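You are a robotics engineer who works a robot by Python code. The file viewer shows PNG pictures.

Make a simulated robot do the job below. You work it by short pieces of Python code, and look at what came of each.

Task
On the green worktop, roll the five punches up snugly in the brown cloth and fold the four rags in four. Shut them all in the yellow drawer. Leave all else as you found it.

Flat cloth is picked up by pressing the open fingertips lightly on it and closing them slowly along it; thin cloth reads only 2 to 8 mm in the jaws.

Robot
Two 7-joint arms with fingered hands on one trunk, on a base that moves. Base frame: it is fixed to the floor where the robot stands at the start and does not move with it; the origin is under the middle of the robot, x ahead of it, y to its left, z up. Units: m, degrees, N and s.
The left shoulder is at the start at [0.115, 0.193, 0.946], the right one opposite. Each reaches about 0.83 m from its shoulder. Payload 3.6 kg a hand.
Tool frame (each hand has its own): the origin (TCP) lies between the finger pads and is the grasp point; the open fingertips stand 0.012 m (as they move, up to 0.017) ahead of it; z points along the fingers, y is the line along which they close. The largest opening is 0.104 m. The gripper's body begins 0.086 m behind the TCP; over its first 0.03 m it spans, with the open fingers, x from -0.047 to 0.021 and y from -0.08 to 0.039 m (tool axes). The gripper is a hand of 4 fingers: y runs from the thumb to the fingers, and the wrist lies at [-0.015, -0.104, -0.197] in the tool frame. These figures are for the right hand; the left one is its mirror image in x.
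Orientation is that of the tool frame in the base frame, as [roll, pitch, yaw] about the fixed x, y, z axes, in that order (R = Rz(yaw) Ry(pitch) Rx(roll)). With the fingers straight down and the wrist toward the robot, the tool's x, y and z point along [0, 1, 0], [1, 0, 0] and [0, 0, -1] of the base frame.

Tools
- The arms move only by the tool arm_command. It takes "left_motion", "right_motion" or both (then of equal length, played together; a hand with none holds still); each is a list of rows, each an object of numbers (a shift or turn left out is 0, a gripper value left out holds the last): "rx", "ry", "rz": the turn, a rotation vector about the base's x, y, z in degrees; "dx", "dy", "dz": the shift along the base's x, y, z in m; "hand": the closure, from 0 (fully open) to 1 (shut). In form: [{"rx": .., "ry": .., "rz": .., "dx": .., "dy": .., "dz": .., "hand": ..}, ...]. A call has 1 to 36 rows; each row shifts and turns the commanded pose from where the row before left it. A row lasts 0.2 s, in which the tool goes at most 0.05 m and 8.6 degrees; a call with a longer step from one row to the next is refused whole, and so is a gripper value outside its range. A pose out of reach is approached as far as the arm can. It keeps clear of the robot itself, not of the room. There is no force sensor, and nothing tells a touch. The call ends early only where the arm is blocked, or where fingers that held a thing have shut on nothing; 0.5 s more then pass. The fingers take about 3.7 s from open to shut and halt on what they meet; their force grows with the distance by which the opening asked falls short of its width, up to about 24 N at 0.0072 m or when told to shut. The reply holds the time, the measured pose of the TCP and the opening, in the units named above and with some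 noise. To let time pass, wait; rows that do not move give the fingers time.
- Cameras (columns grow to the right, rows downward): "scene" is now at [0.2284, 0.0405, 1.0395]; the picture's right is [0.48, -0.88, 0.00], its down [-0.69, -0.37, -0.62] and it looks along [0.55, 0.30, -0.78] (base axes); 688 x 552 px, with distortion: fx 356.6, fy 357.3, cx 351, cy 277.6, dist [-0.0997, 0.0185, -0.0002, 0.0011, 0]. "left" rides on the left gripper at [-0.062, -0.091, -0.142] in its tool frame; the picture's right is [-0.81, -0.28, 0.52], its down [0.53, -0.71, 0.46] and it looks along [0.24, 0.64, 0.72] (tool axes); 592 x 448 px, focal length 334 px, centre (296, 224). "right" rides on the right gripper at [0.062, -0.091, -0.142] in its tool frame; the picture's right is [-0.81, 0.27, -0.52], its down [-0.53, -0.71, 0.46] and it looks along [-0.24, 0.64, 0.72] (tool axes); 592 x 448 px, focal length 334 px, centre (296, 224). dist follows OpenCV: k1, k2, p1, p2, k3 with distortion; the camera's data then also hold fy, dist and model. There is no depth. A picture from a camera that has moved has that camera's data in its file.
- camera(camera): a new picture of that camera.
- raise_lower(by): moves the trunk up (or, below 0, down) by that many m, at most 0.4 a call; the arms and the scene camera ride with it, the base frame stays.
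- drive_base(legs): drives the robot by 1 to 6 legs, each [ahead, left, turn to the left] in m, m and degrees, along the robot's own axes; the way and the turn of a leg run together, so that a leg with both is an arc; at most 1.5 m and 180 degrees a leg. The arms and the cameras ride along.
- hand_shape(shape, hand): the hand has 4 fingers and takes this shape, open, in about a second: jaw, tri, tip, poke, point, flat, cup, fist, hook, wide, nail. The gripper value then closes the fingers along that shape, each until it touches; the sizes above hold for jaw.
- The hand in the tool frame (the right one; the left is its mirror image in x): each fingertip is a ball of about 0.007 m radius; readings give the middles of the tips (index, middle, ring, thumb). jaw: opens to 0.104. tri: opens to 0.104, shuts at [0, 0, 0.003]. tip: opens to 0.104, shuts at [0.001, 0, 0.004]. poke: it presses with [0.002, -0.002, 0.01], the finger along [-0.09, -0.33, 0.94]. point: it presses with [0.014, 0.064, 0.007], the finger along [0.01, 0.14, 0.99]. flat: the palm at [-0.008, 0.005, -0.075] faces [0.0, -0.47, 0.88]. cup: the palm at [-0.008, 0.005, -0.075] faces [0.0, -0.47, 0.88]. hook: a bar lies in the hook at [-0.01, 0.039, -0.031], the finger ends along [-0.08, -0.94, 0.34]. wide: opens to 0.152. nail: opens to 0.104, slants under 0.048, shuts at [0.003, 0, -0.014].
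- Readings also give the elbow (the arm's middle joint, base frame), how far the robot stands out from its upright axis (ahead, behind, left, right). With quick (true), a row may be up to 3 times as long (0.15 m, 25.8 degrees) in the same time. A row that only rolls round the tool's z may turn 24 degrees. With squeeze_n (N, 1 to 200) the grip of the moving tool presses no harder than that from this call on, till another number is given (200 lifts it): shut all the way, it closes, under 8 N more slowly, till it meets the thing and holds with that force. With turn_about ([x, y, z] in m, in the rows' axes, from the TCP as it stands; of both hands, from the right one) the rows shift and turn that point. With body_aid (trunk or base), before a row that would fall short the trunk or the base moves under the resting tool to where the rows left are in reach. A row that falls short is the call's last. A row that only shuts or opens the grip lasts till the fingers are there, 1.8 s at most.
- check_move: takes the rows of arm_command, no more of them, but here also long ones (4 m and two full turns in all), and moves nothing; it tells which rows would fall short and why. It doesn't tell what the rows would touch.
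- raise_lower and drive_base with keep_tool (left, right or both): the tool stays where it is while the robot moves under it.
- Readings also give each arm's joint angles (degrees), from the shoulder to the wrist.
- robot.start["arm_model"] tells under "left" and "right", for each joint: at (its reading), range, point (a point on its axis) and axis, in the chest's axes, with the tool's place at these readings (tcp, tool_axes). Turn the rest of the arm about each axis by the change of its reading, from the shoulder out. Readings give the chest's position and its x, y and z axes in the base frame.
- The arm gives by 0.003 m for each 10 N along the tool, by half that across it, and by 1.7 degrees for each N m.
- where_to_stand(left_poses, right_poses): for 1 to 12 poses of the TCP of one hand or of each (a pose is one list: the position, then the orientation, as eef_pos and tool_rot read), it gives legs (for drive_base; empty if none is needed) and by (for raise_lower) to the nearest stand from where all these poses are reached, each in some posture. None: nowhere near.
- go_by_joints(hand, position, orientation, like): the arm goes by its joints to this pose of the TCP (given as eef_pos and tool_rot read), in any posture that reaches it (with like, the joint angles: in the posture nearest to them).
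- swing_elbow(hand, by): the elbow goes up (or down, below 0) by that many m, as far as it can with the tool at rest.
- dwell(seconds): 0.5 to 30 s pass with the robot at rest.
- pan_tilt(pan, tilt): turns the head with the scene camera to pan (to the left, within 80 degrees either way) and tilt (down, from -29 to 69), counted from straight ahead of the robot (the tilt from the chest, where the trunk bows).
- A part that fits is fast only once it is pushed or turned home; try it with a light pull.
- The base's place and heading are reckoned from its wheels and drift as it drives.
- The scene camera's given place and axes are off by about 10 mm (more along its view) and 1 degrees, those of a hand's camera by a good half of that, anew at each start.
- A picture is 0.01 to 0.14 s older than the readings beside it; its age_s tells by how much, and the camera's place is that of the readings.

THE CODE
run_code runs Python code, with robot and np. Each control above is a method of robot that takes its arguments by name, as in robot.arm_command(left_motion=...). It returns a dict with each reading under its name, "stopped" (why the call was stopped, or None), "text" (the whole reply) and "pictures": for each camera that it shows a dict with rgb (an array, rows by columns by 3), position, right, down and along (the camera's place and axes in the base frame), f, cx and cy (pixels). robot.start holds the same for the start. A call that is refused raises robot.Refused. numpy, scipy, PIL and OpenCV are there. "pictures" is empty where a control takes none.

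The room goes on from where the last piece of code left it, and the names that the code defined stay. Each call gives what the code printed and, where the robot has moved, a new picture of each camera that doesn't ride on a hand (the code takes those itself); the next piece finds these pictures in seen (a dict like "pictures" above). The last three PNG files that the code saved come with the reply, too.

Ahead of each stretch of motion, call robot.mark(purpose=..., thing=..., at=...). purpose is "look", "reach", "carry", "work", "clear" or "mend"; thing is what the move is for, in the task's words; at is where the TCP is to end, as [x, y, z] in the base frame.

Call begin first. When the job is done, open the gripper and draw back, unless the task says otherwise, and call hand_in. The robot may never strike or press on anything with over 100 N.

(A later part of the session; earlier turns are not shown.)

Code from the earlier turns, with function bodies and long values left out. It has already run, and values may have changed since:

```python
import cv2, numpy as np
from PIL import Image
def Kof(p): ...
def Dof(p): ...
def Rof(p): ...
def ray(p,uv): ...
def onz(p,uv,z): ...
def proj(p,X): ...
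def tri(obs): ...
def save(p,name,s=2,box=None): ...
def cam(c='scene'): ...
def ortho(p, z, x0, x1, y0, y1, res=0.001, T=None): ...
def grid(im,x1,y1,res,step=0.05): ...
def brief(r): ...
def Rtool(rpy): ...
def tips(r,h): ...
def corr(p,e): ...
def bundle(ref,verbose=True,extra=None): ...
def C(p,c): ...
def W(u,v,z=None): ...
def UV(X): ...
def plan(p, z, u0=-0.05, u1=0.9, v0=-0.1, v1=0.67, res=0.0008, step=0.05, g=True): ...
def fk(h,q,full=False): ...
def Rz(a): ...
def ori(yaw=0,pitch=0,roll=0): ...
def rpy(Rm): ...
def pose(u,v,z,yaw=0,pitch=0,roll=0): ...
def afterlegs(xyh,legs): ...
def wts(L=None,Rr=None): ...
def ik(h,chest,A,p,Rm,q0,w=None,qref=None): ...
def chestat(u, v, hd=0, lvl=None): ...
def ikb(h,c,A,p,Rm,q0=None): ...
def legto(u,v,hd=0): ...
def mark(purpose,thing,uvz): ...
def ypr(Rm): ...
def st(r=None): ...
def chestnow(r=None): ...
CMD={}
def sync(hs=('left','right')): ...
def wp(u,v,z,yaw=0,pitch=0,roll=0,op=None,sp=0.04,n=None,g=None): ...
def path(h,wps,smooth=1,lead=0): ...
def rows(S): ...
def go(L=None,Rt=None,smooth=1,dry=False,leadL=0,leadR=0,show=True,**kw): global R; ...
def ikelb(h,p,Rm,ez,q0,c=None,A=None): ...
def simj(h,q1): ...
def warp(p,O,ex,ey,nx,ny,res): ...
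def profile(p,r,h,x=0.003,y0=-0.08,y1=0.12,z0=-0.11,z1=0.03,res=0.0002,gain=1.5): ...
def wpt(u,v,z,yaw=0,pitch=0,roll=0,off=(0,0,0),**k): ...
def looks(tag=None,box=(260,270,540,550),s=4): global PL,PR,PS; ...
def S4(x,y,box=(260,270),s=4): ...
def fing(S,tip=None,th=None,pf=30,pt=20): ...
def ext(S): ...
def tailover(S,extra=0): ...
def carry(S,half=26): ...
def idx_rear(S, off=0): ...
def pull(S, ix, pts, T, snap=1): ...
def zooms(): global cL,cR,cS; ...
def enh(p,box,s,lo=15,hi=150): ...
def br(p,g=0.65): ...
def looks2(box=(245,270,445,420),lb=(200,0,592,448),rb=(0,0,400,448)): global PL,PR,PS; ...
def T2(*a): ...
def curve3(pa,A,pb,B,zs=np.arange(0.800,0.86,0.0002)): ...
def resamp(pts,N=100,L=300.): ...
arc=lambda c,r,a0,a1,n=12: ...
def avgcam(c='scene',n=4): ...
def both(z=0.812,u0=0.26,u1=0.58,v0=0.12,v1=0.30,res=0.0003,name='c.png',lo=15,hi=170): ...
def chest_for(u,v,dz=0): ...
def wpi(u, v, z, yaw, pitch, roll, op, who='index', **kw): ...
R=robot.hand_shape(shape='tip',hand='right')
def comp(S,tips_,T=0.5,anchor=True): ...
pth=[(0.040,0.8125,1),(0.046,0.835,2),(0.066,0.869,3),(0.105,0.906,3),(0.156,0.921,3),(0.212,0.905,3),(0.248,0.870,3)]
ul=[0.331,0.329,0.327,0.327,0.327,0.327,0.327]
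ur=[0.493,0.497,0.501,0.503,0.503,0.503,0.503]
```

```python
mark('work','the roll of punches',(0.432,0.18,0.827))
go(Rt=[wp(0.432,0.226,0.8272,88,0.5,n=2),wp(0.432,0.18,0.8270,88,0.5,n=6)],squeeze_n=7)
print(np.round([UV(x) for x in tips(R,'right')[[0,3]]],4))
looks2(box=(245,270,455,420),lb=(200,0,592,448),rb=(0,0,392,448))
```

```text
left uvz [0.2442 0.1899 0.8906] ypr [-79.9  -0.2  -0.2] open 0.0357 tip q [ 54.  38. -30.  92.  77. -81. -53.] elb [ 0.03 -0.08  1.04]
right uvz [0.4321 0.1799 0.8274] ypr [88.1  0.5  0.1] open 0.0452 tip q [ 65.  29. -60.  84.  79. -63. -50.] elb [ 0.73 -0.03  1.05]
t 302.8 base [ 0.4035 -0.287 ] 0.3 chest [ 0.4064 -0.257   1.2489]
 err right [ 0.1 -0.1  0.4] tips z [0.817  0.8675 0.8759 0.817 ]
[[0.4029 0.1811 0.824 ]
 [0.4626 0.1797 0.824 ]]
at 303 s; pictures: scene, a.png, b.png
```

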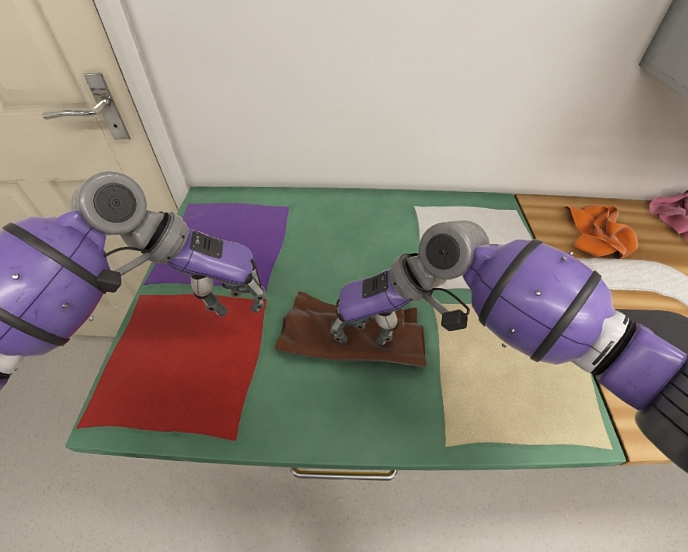

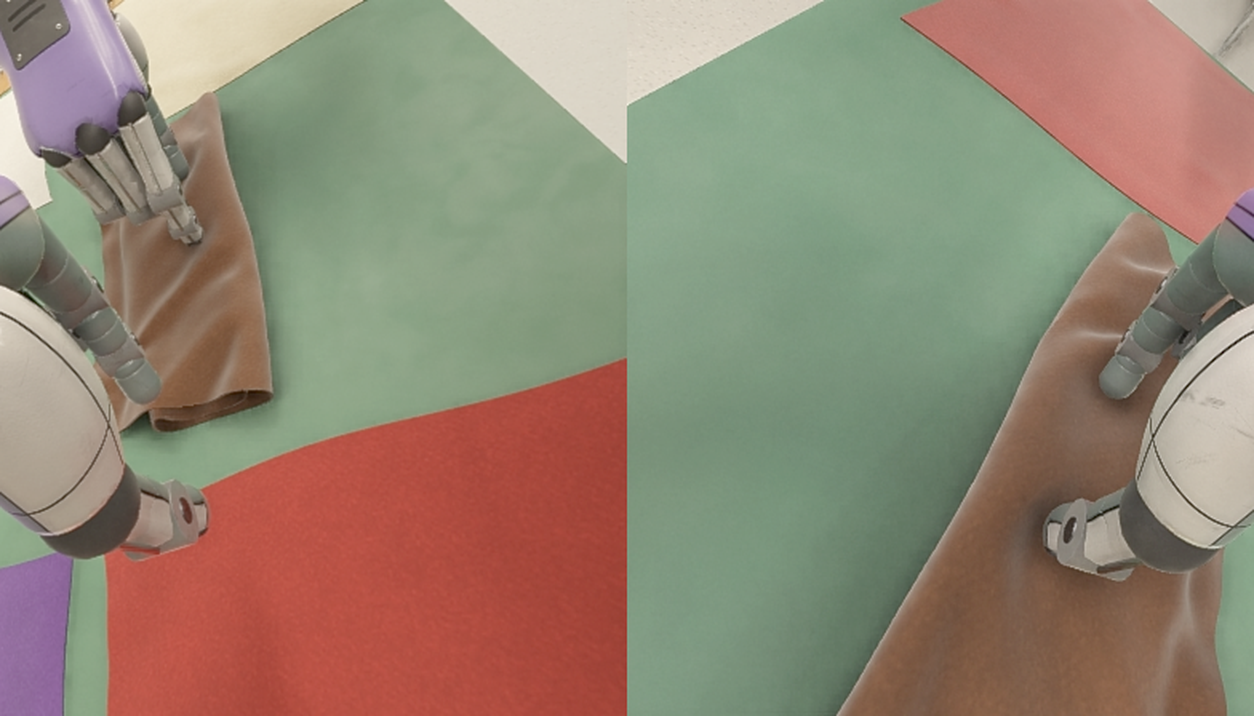

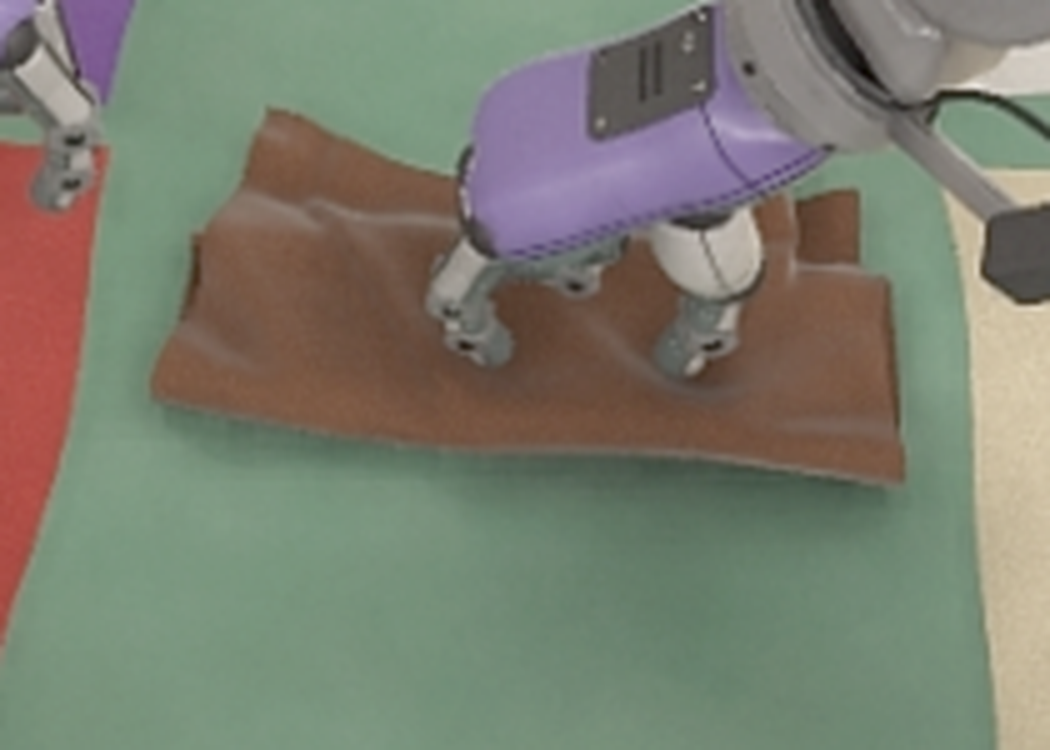

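```python
mark('work','the roll of punches',(0.432,0.15,0.8255))
go(Rt=[wp(0.432,0.178,0.8253,88,0.5,n=2),wp(0.432,0.150,0.8252,88,0.5,n=4)],squeeze_n=7)
print(np.round([UV(x) for x in tips(R,'right')[[0,3]]],4))
looks2(box=(245,270,455,420),lb=(200,0,592,448),rb=(0,0,392,448));both(z=0.808,v0=0.10,v1=0.30)
```

```text
left uvz [0.2442 0.1898 0.8906] ypr [-79.9  -0.2  -0.2] open 0.0357 tip q [ 54.  38. -30.  92.  77. -81. -53.] elb [ 0.03 -0.08  1.04]
right uvz [0.4321 0.1492 0.8269] ypr [88.1  0.4  0.2] open 0.047 tip q [ 62.  32. -61.  92.  76. -62. -45.] elb [ 0.74 -0.04  1.04]
t 304.6 base [ 0.4035 -0.287 ] 0.3 chest [ 0.4064 -0.257   1.2489]
 err right [ 0.1 -0.8  1.7] tips z [0.8164 0.867  0.8754 0.8166]
[[0.4029 0.1504 0.8234]
 [0.4626 0.149  0.8236]]
at 305 s; pictures: scene, a.png, b.png, c.png
```

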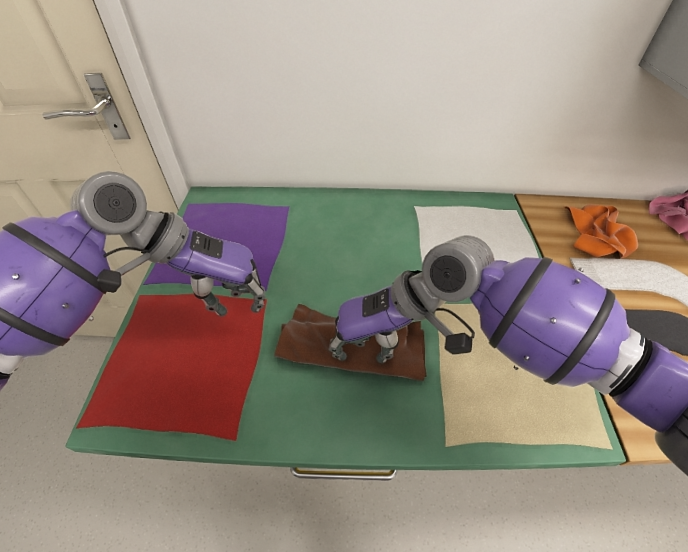

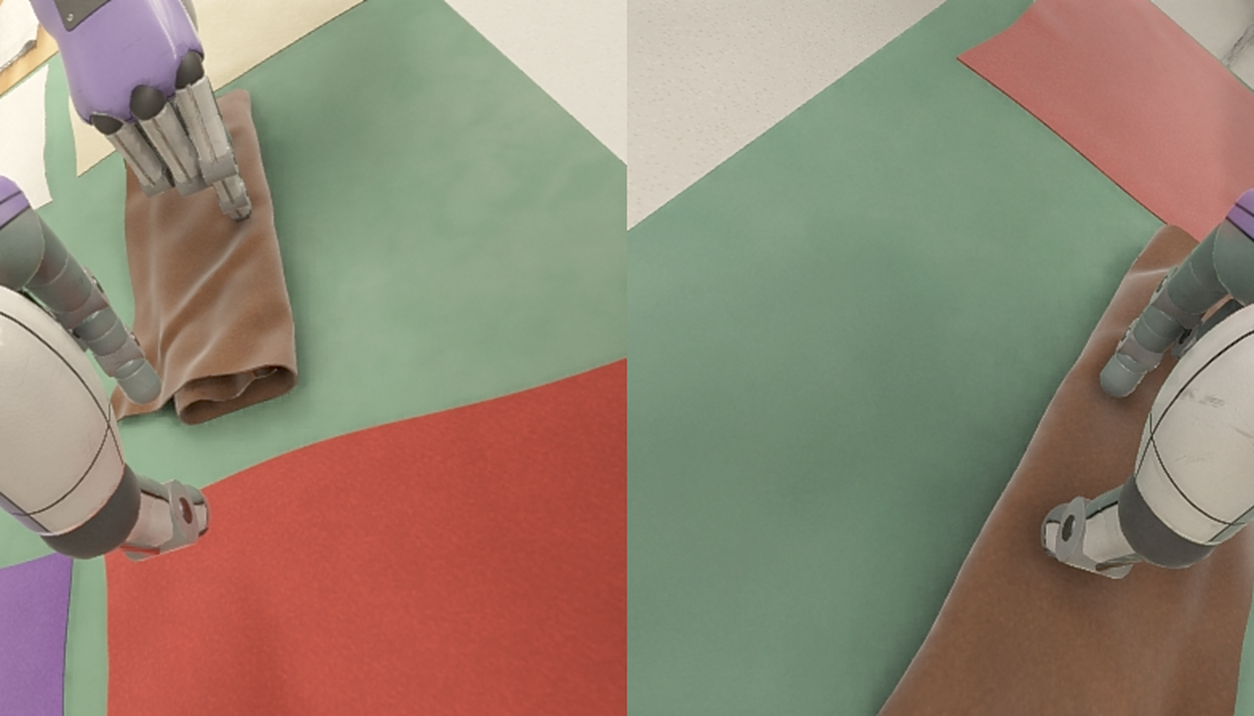

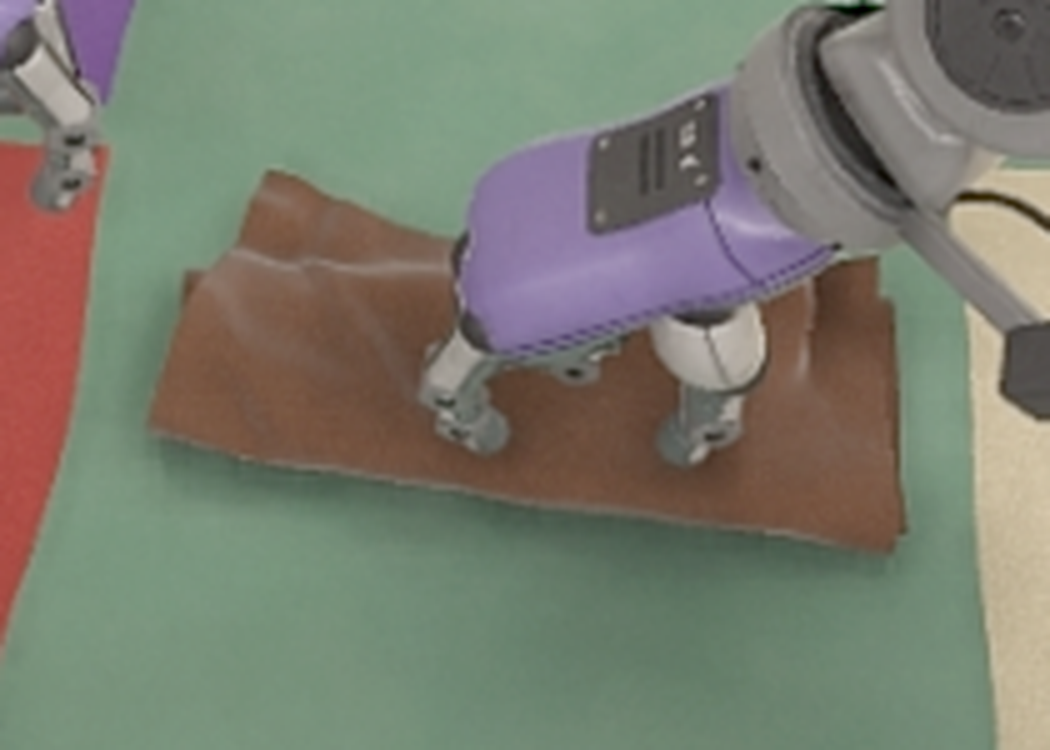

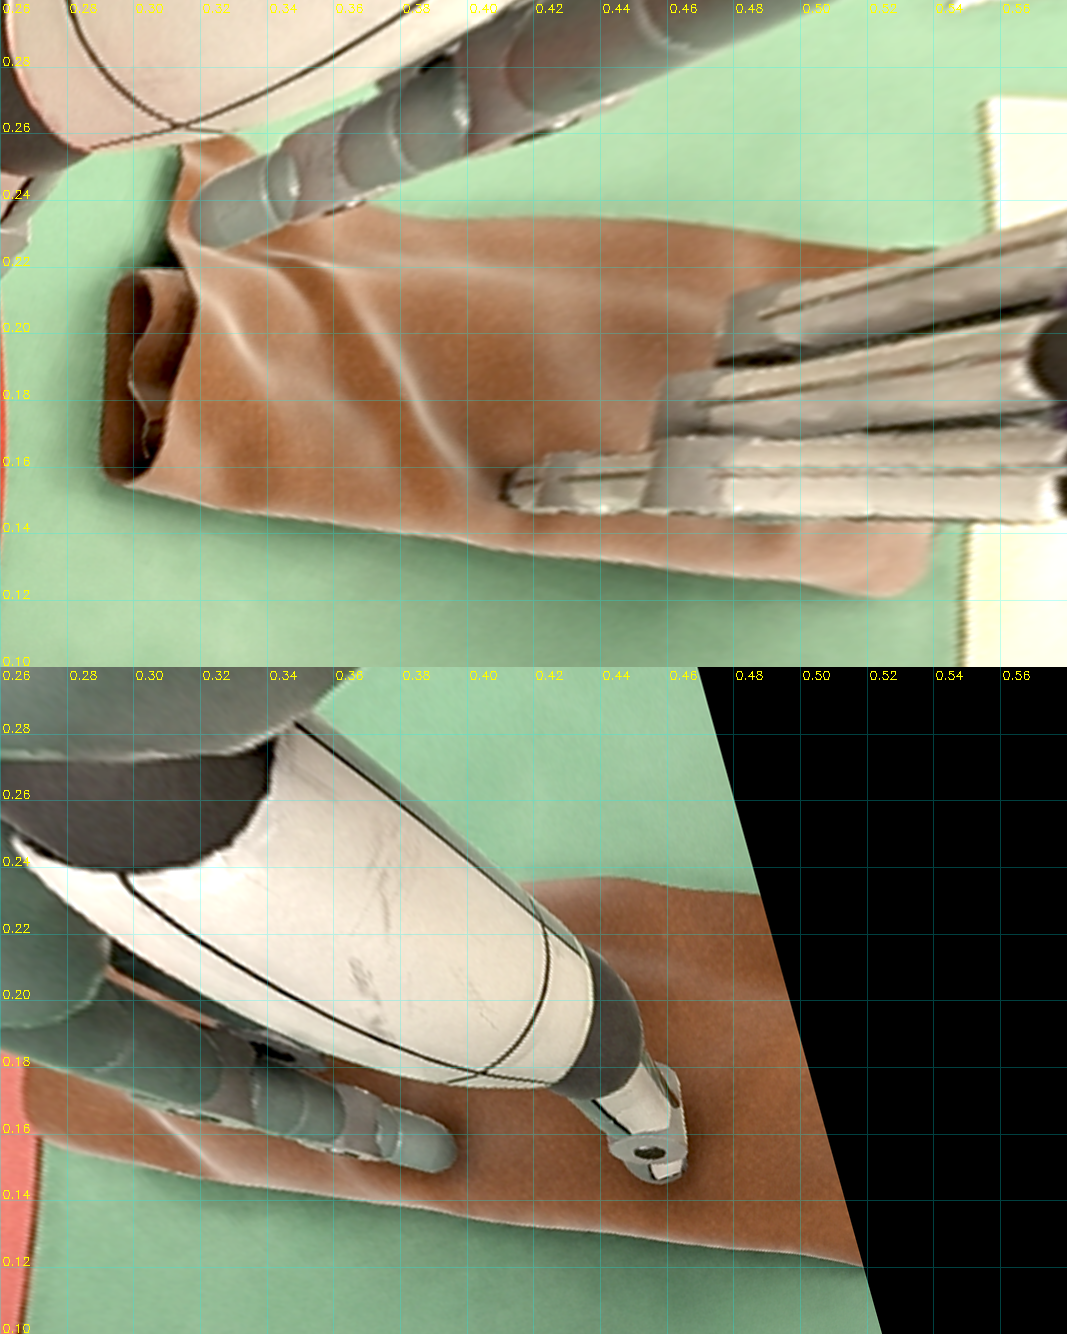

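```python
mark('work','the roll of punches',(0.425,0.155,0.8255))
go(Rt=[wp(0.431,0.152,0.838,87,0.5,n=2),wp(0.426,0.196,0.839,84,0.5,n=3),wp(0.425,0.200,0.8255,83,0.3,n=3),wp(0.425,0.158,0.8255,89,0.3,n=6),wp(0.43,0.155,0.845,88,0,n=2),wp(0.50,0.15,0.885,84,0,n=4)],squeeze_n=7)
looks2(box=(245,270,455,420),lb=(200,0,592,448),rb=(0,0,392,448));both(z=0.808,v0=0.08,v1=0.27)
```

```text
left uvz [0.2443 0.1898 0.8906] ypr [-79.9  -0.2  -0.2] open 0.0357 tip q [ 53.  38. -30.  92.  77. -81. -53.] elb [ 0.03 -0.08  1.04]
right uvz [0.5    0.1493 0.8857] ypr [84.2  0.1 -0. ] open 0.0452 tip q [ 63.  44. -55. 102.  82. -65. -42.] elb [ 0.8  -0.06  1.08]
t 309.2 base [ 0.4035 -0.287 ] 0.3 chest [ 0.4066 -0.2571  1.2491]
 err right [ 0.  -0.7  0.7] tips z [0.8751 0.9258 0.9342 0.8755]
at 309 s; pictures: scene, a.png, b.png, c.png
```

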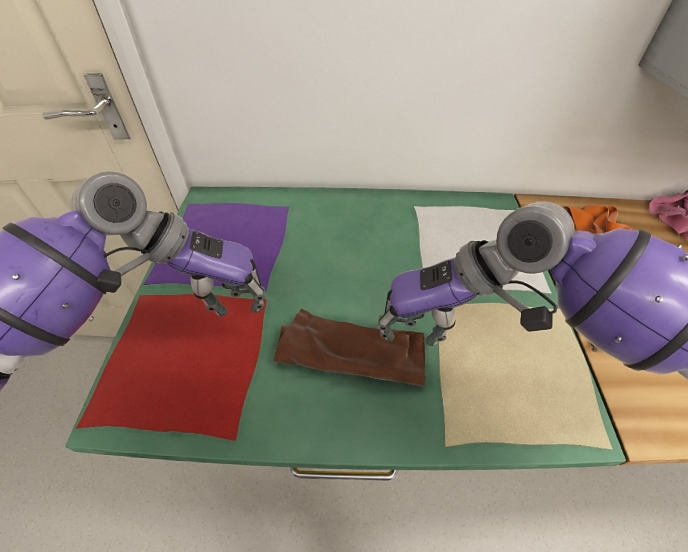

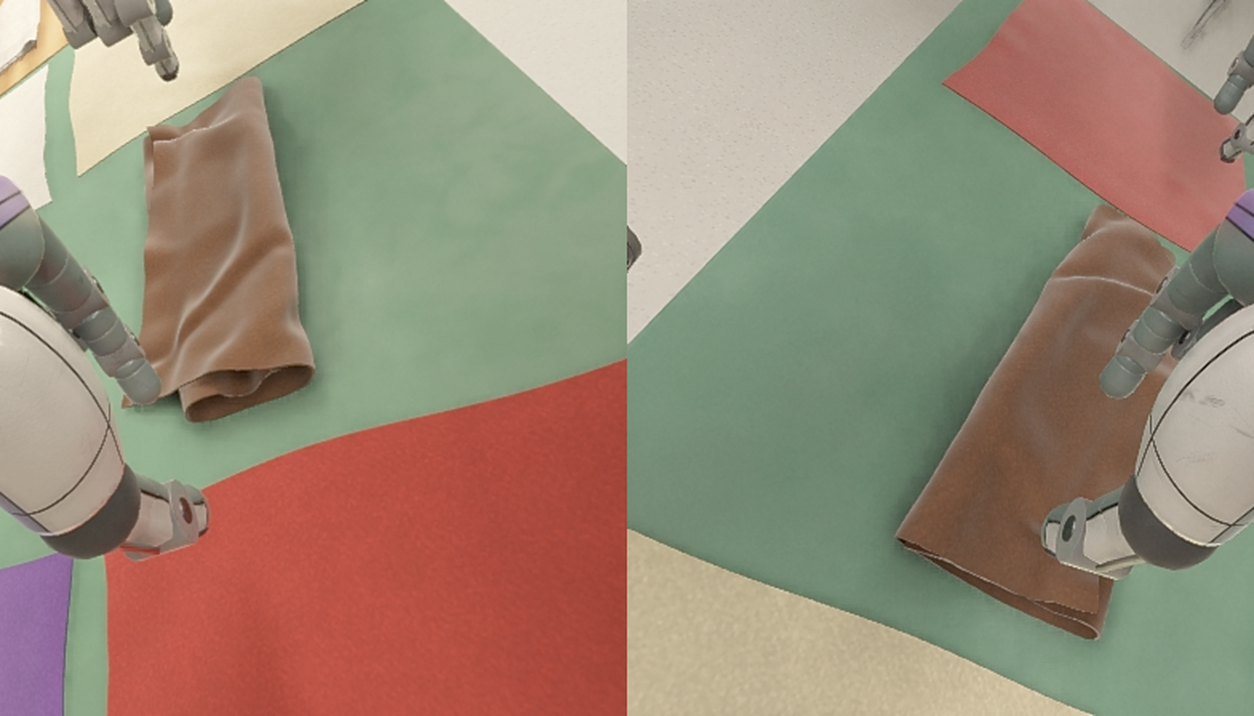

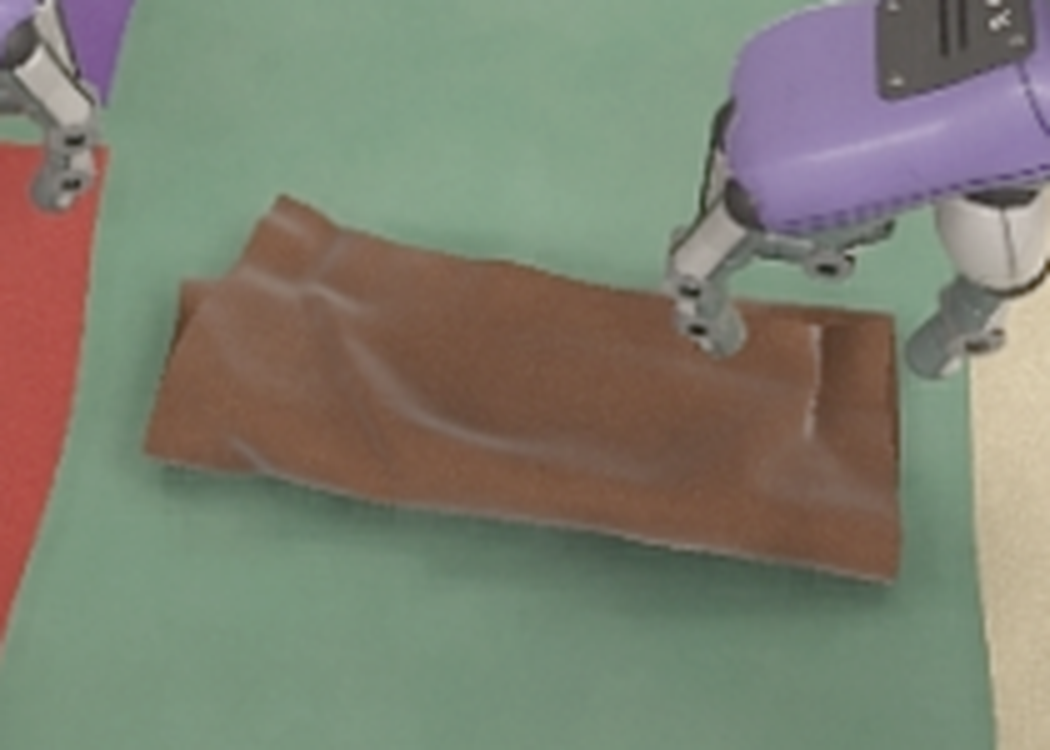

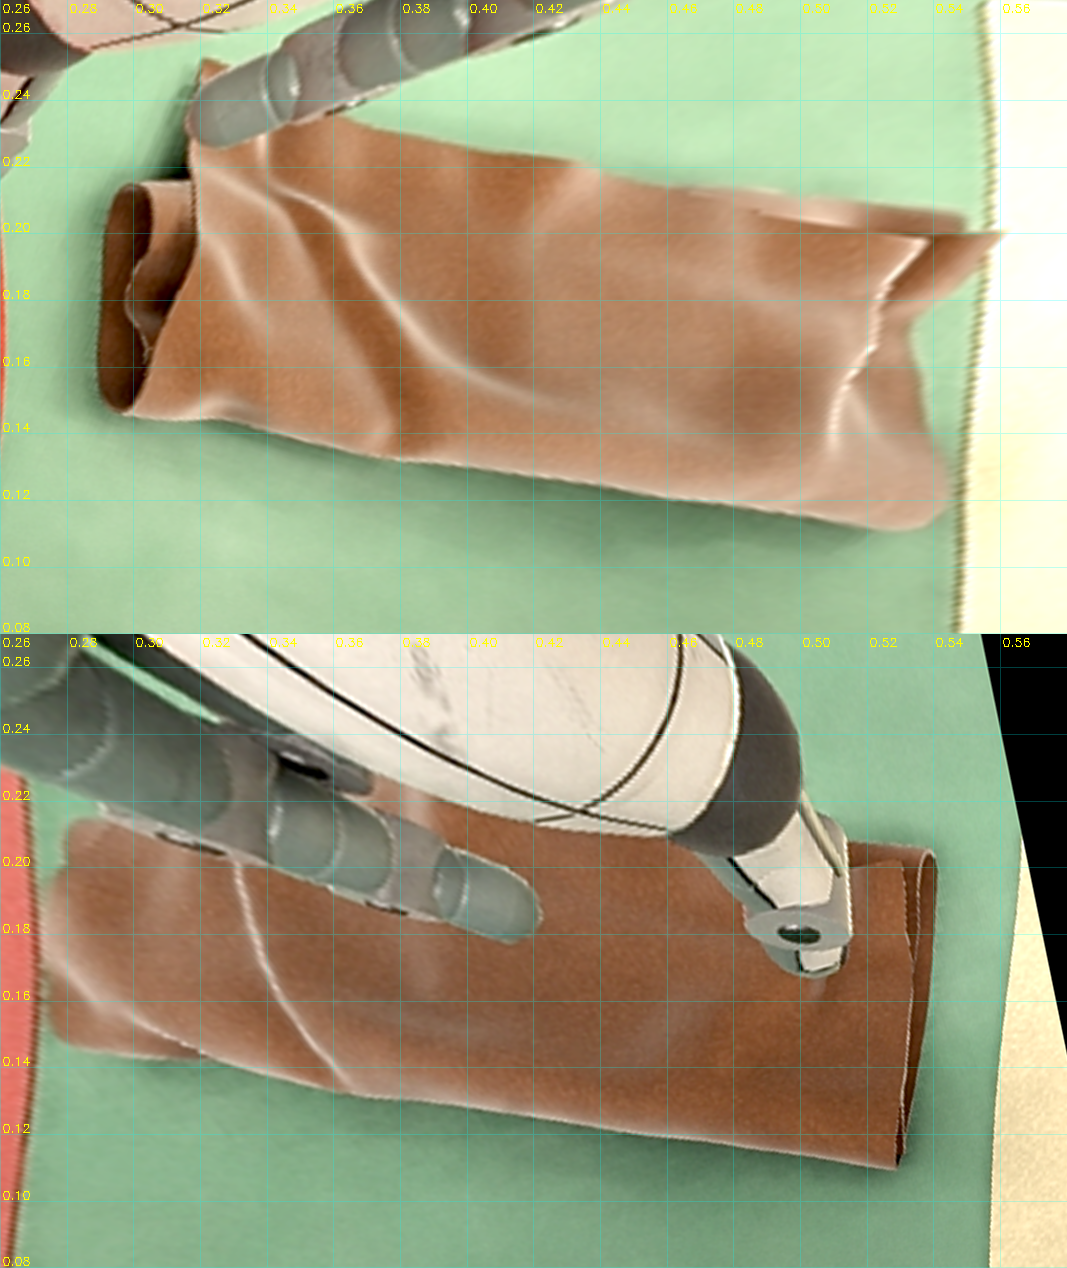

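```python
mark('reach','the roll of punches',(0.428,0.1725,0.813))
R=robot.hand_shape(shape='jaw',hand='right');sync(['right']);CMD['right'][2]=0
go(Rt=[wp(0.45,0.165,0.875,20,0,n=8),wp(0.428,0.1725,0.842,-7,0,n=4)])
print(np.round([UV(x) for x in tips(R,'right')],4))
looks2(box=(245,270,455,420),lb=(200,0,592,448),rb=(0,0,492,448));both(z=0.808,v0=0.08,v1=0.27)
```

```text
left uvz [0.244  0.19   0.8907] ypr [-79.9  -0.2  -0.2] open 0.0357 tip q [ 54.  38. -30.  92.  77. -81. -53.] elb [ 0.03 -0.08  1.04]
right uvz [0.4275 0.1719 0.8418] ypr [-7.2 -0.3 -0.1] open 0.0969 jaw q [ 47.  17. -54. 107.  -1. -91.  62.] elb [ 0.67 -0.09  0.98]
t 313.7 base [ 0.4035 -0.287 ] 0.3 chest [ 0.4062 -0.2568  1.2487]
 err right [-0.5 -0.6 -0.2] tips z [0.8316 0.8309 0.8345 0.8335]
[[0.4285 0.2287 0.8386]
 [0.4456 0.229  0.8379]
 [0.4621 0.2277 0.8415]
 [0.4201 0.1139 0.8405]]
at 316 s; pictures: scene, a.png, b.png, c.png
```

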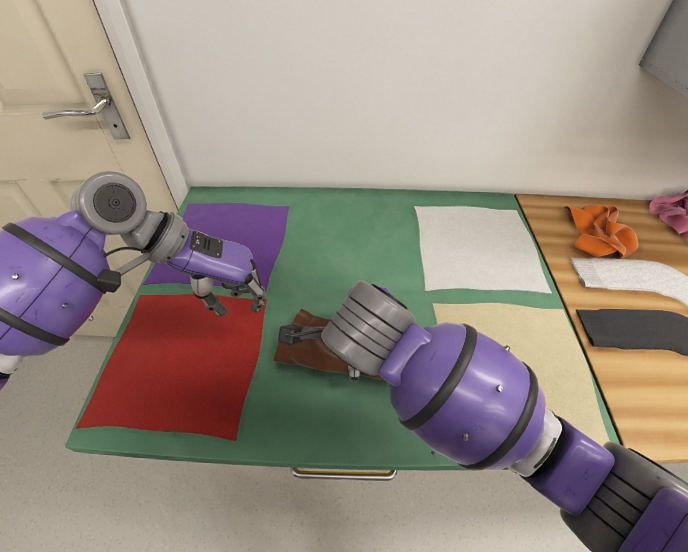

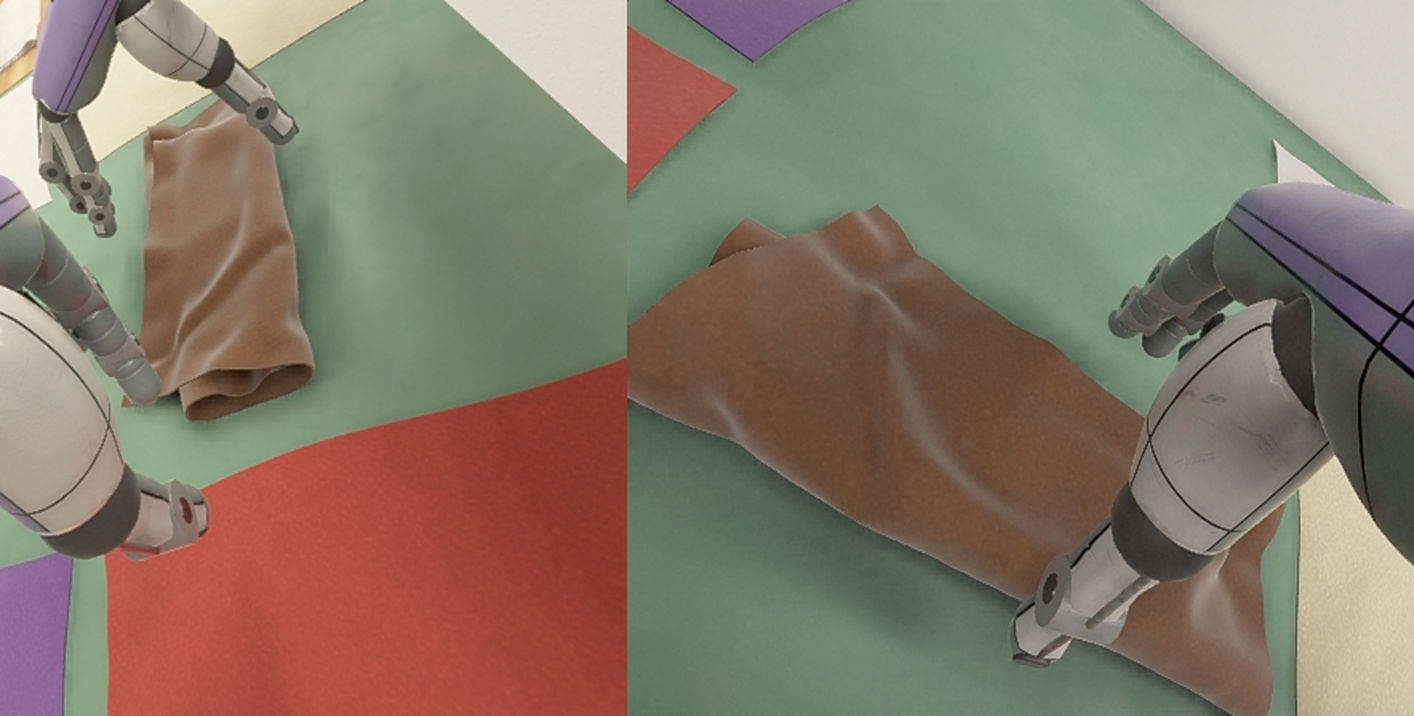

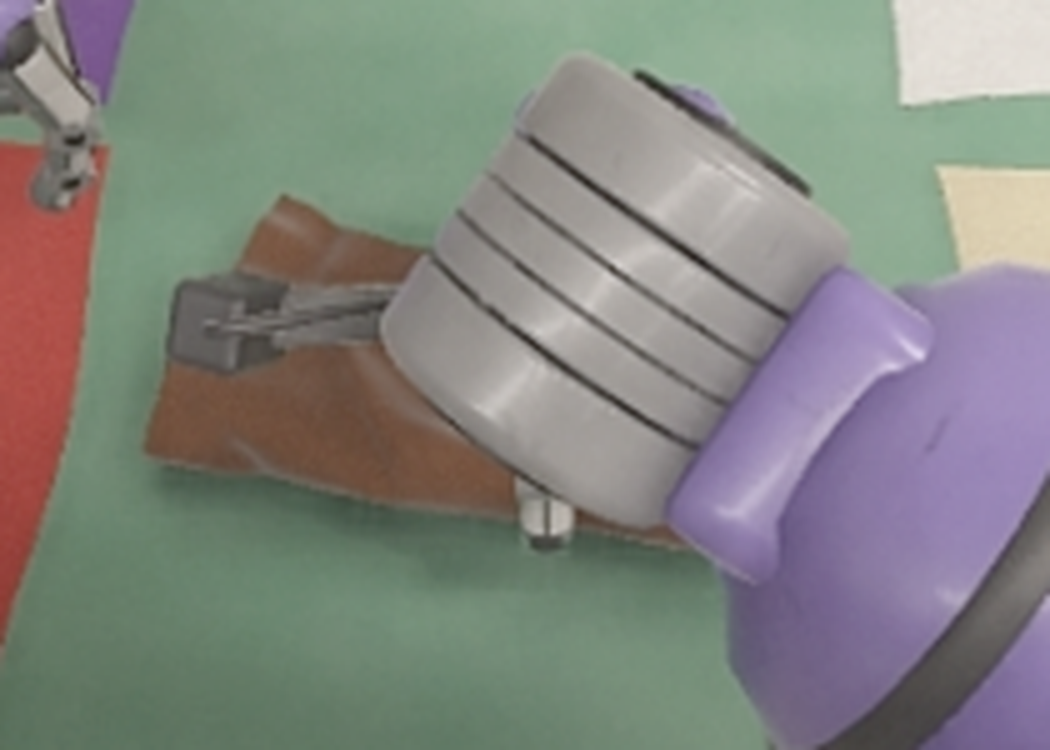

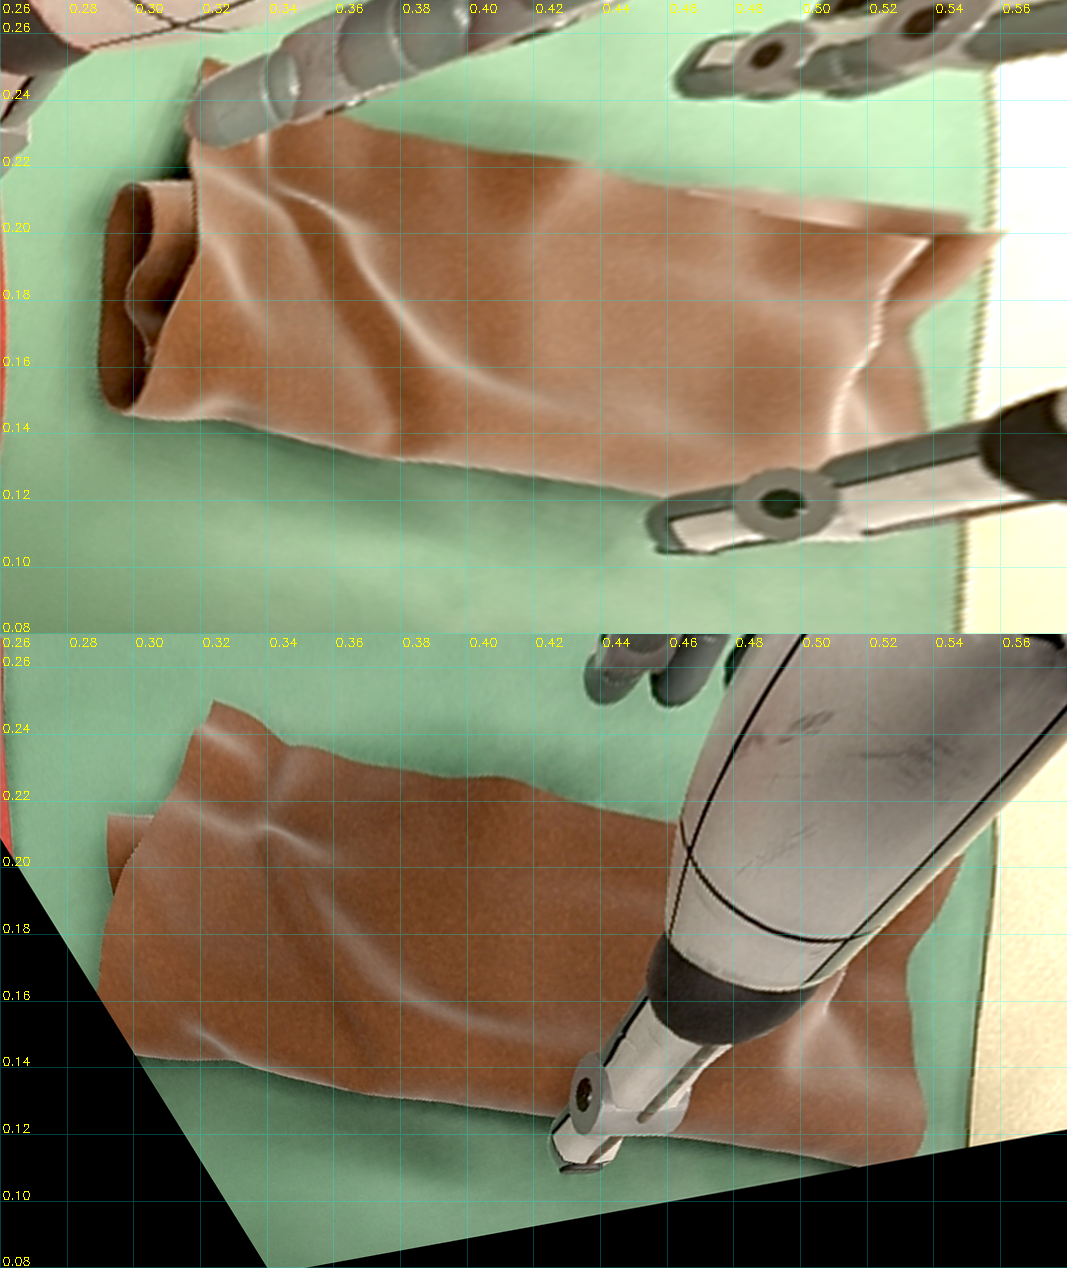

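```python
mark('work','the roll of punches',(0.429,0.173,0.813))
go(Rt=[wp(0.429,0.173,0.822,-5,0.5,n=2),wp(0.429,0.173,0.8135,-5,0.5,n=2),wp(0.429,0.173,0.8132,-5,0.5,op=0.06,n=9)],squeeze_n=3,smooth=0)
print(np.round([UV(x) for x in tips(R,'right')],4))
looks2(box=(245,270,455,420),lb=(200,0,592,448),rb=(0,0,492,448))
```

```text
left uvz [0.2442 0.1899 0.8906] ypr [-79.9  -0.2  -0.2] open 0.0357 tip q [ 54.  38. -30.  92.  77. -81. -53.] elb [ 0.03 -0.08  1.04]
right uvz [0.4293 0.1722 0.8137] ypr [-5.2  0.2 -0. ] open 0.0783 jaw q [ 46.  18. -55. 104.  -2. -85.  62.] elb [ 0.67 -0.1   0.97]
t 321.7 base [ 0.4035 -0.287 ] 0.3 chest [ 0.4063 -0.2568  1.2487]
 err right [ 0.3 -0.8  0.5] tips z [0.8014 0.8024 0.8073 0.803 ]
[[0.4281 0.2196 0.8084]
 [0.4445 0.216  0.8094]
 [0.4599 0.2122 0.8143]
 [0.4246 0.1299 0.81  ]]
at 322 s; pictures: scene, a.png, b.png
```

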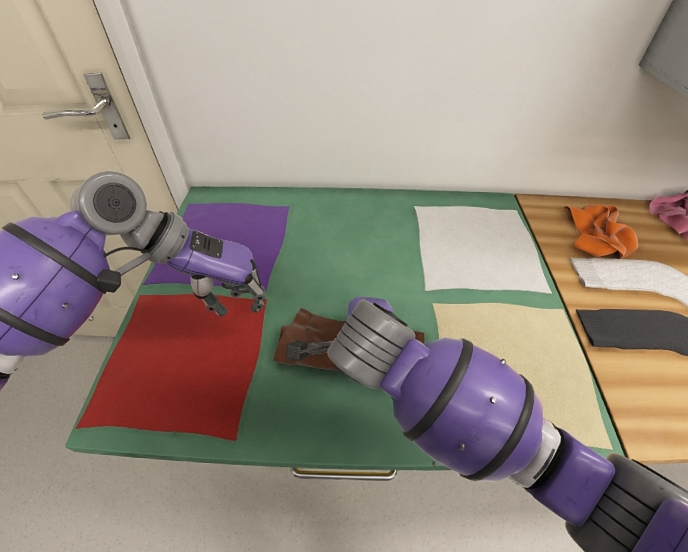

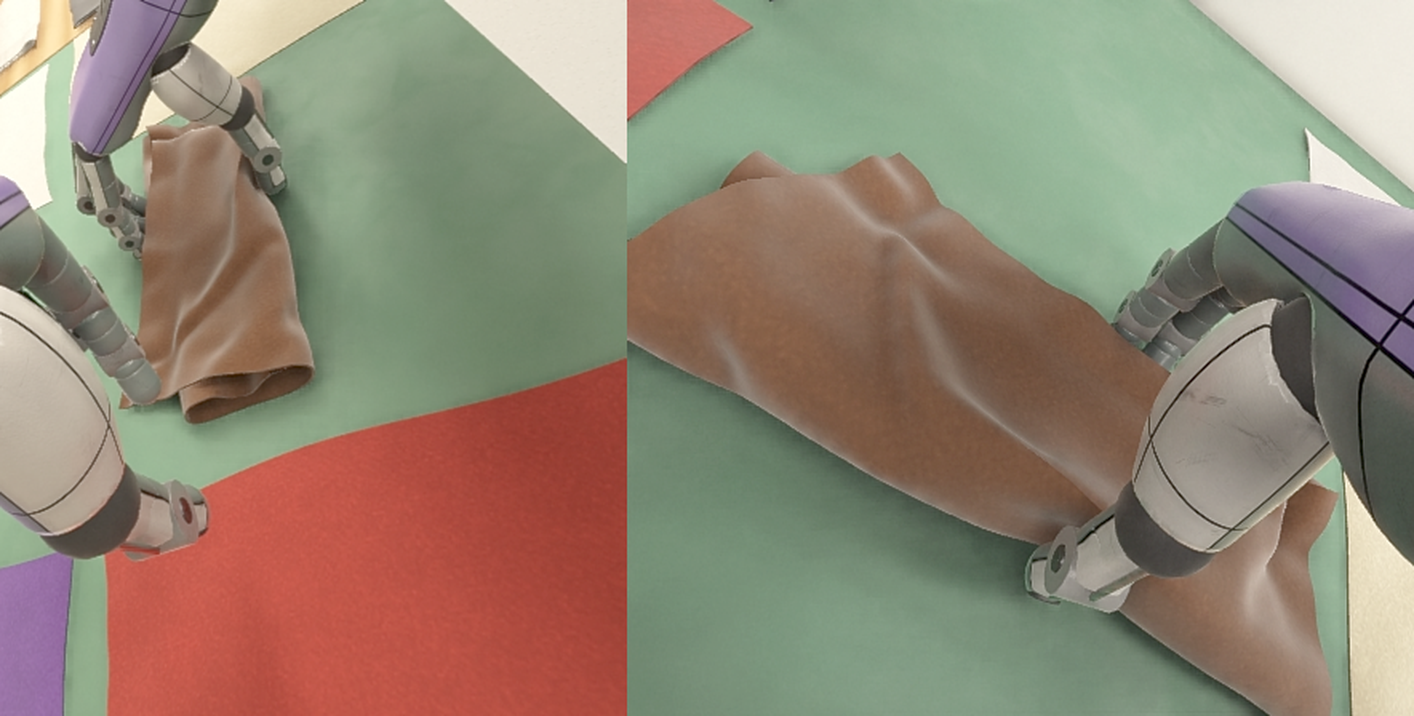

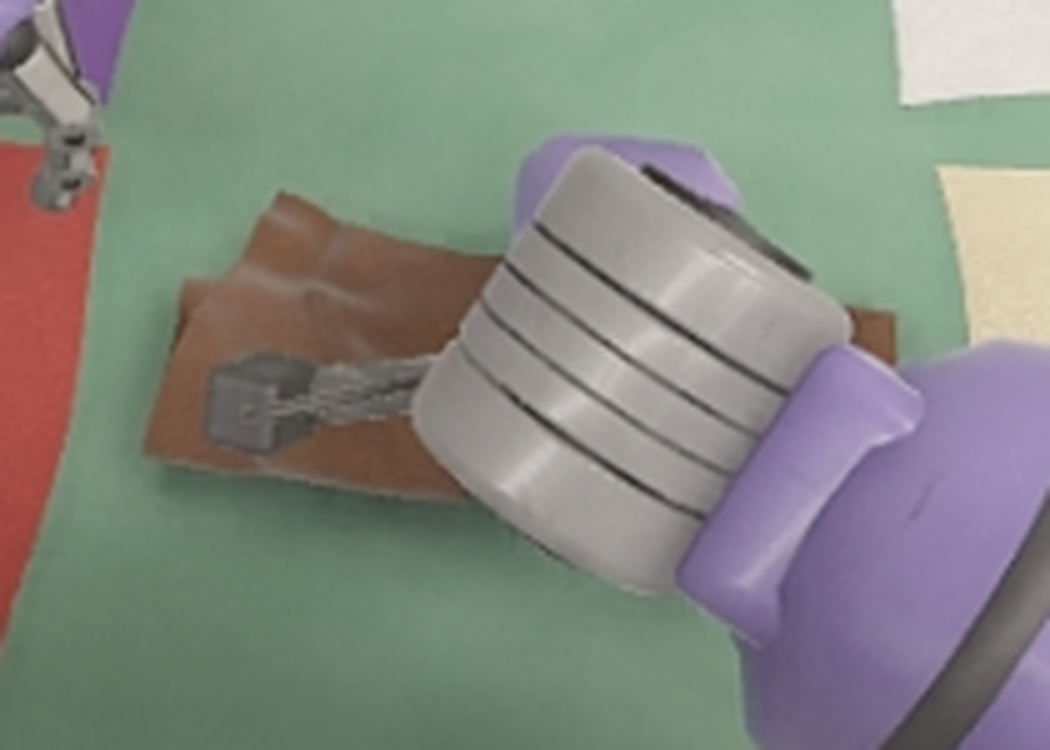

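```python
go(Rt=[wp(0.429,0.173,0.8145,-7,0.5,g=1,n=2),wp(0.429,0.173,0.8255,-7,0.5,n=6),wp(0.429,0.173,0.8255,-7,0.5,n=3)],squeeze_n=6,smooth=0)
print(np.round([UV(x) for x in tips(R,'right')],4))
looks2(box=(245,270,455,420),lb=(200,0,592,448),rb=(0,0,492,448))
```

```text
left uvz [0.2441 0.1897 0.8907] ypr [-79.9  -0.2  -0.2] open 0.0357 tip q [ 54.  38. -30.  92.  77. -81. -53.] elb [ 0.03 -0.08  1.04]
right uvz [0.4288 0.172  0.8262] ypr [-7.2  0.7 -0.2] open 0.0542 jaw q [ 46.  18. -56. 106.  -2. -88.  64.] elb [ 0.67 -0.09  0.98]
t 324.4 base [ 0.4035 -0.287 ] 0.3 chest [ 0.4063 -0.2572  1.2489]
 err right [-0.2 -1.   0.7] tips z [0.8149 0.815  0.8197 0.8158]
[[0.4285 0.2068 0.8219]
 [0.4445 0.2067 0.822 ]
 [0.4592 0.1982 0.8267]
 [0.4234 0.1387 0.8228]]
at 327 s; pictures: scene, a.png, b.png
```

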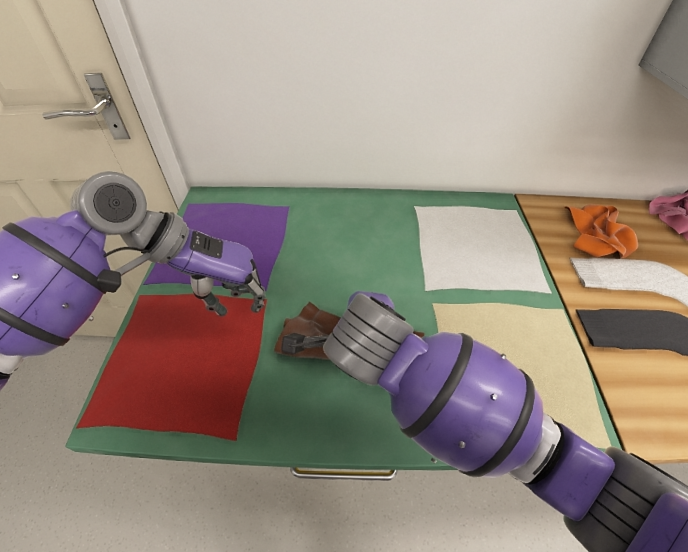

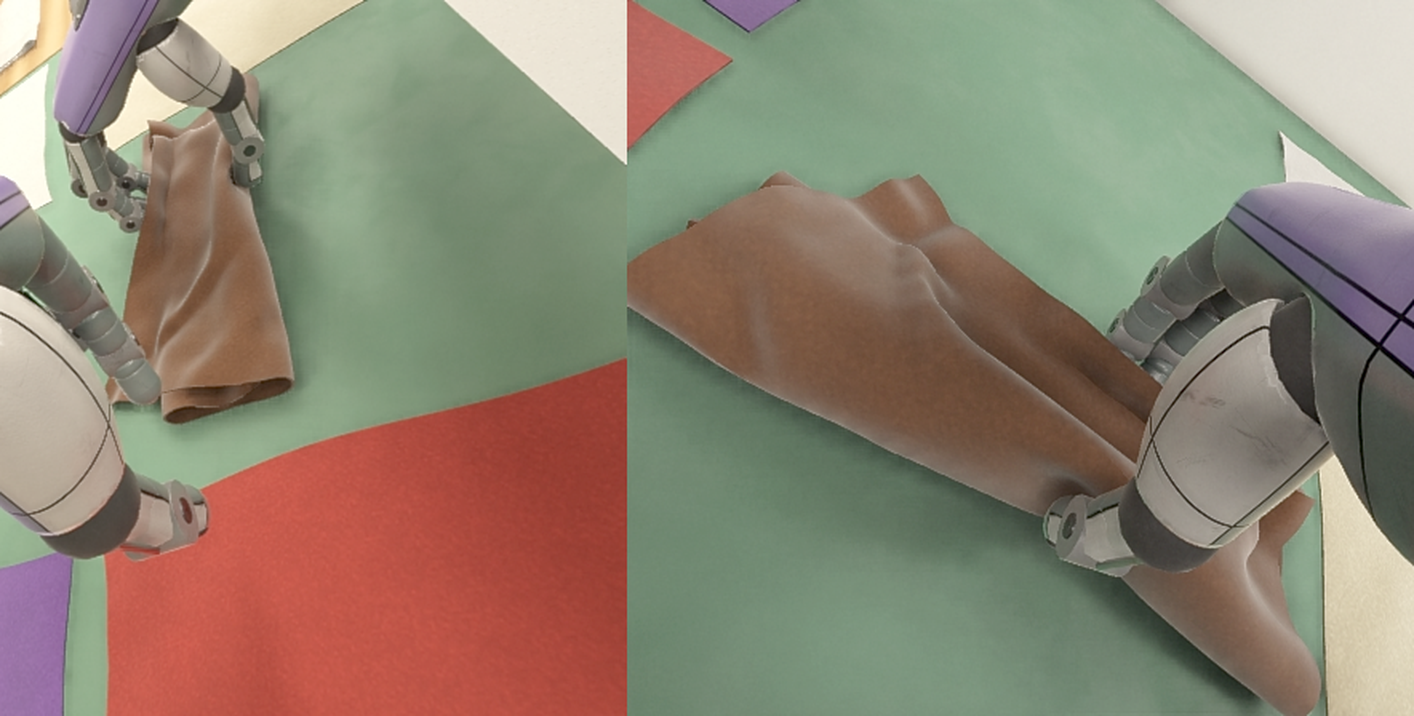

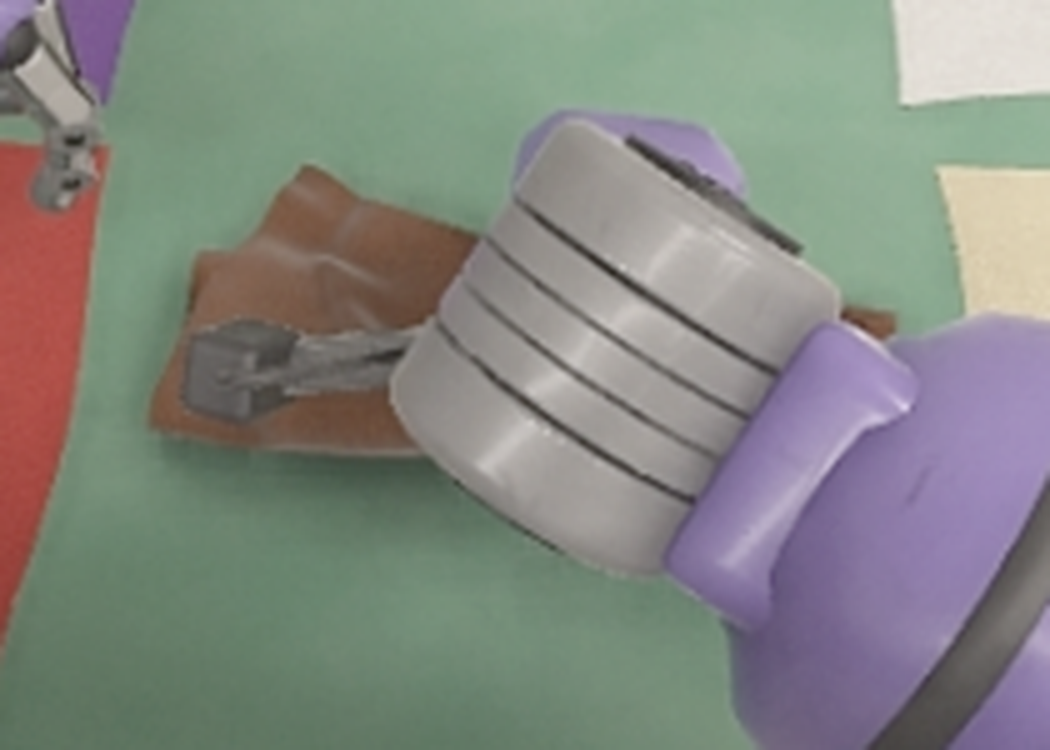

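```python
PL=avgcam('left');PR=avgcam('right');zooms();both(z=0.822,v0=0.10,v1=0.27)
Image.fromarray(enh(PR,(0,80,440,448),3,30,170)).save('a.png')
Image.fromarray(enh(PL,(230,30,420,280),4.5,30,190)).save('b.png')
print(R['right_fingertips'])
```

```text
[[0.0047, 0.0344, 0.0047], [-0.0112, 0.0363, 0.0046], [-0.0268, 0.0298, -0.0002], [0.0012, -0.0338, 0.003]]
at 328 s; pictures: c.png, a.png, b.png
```

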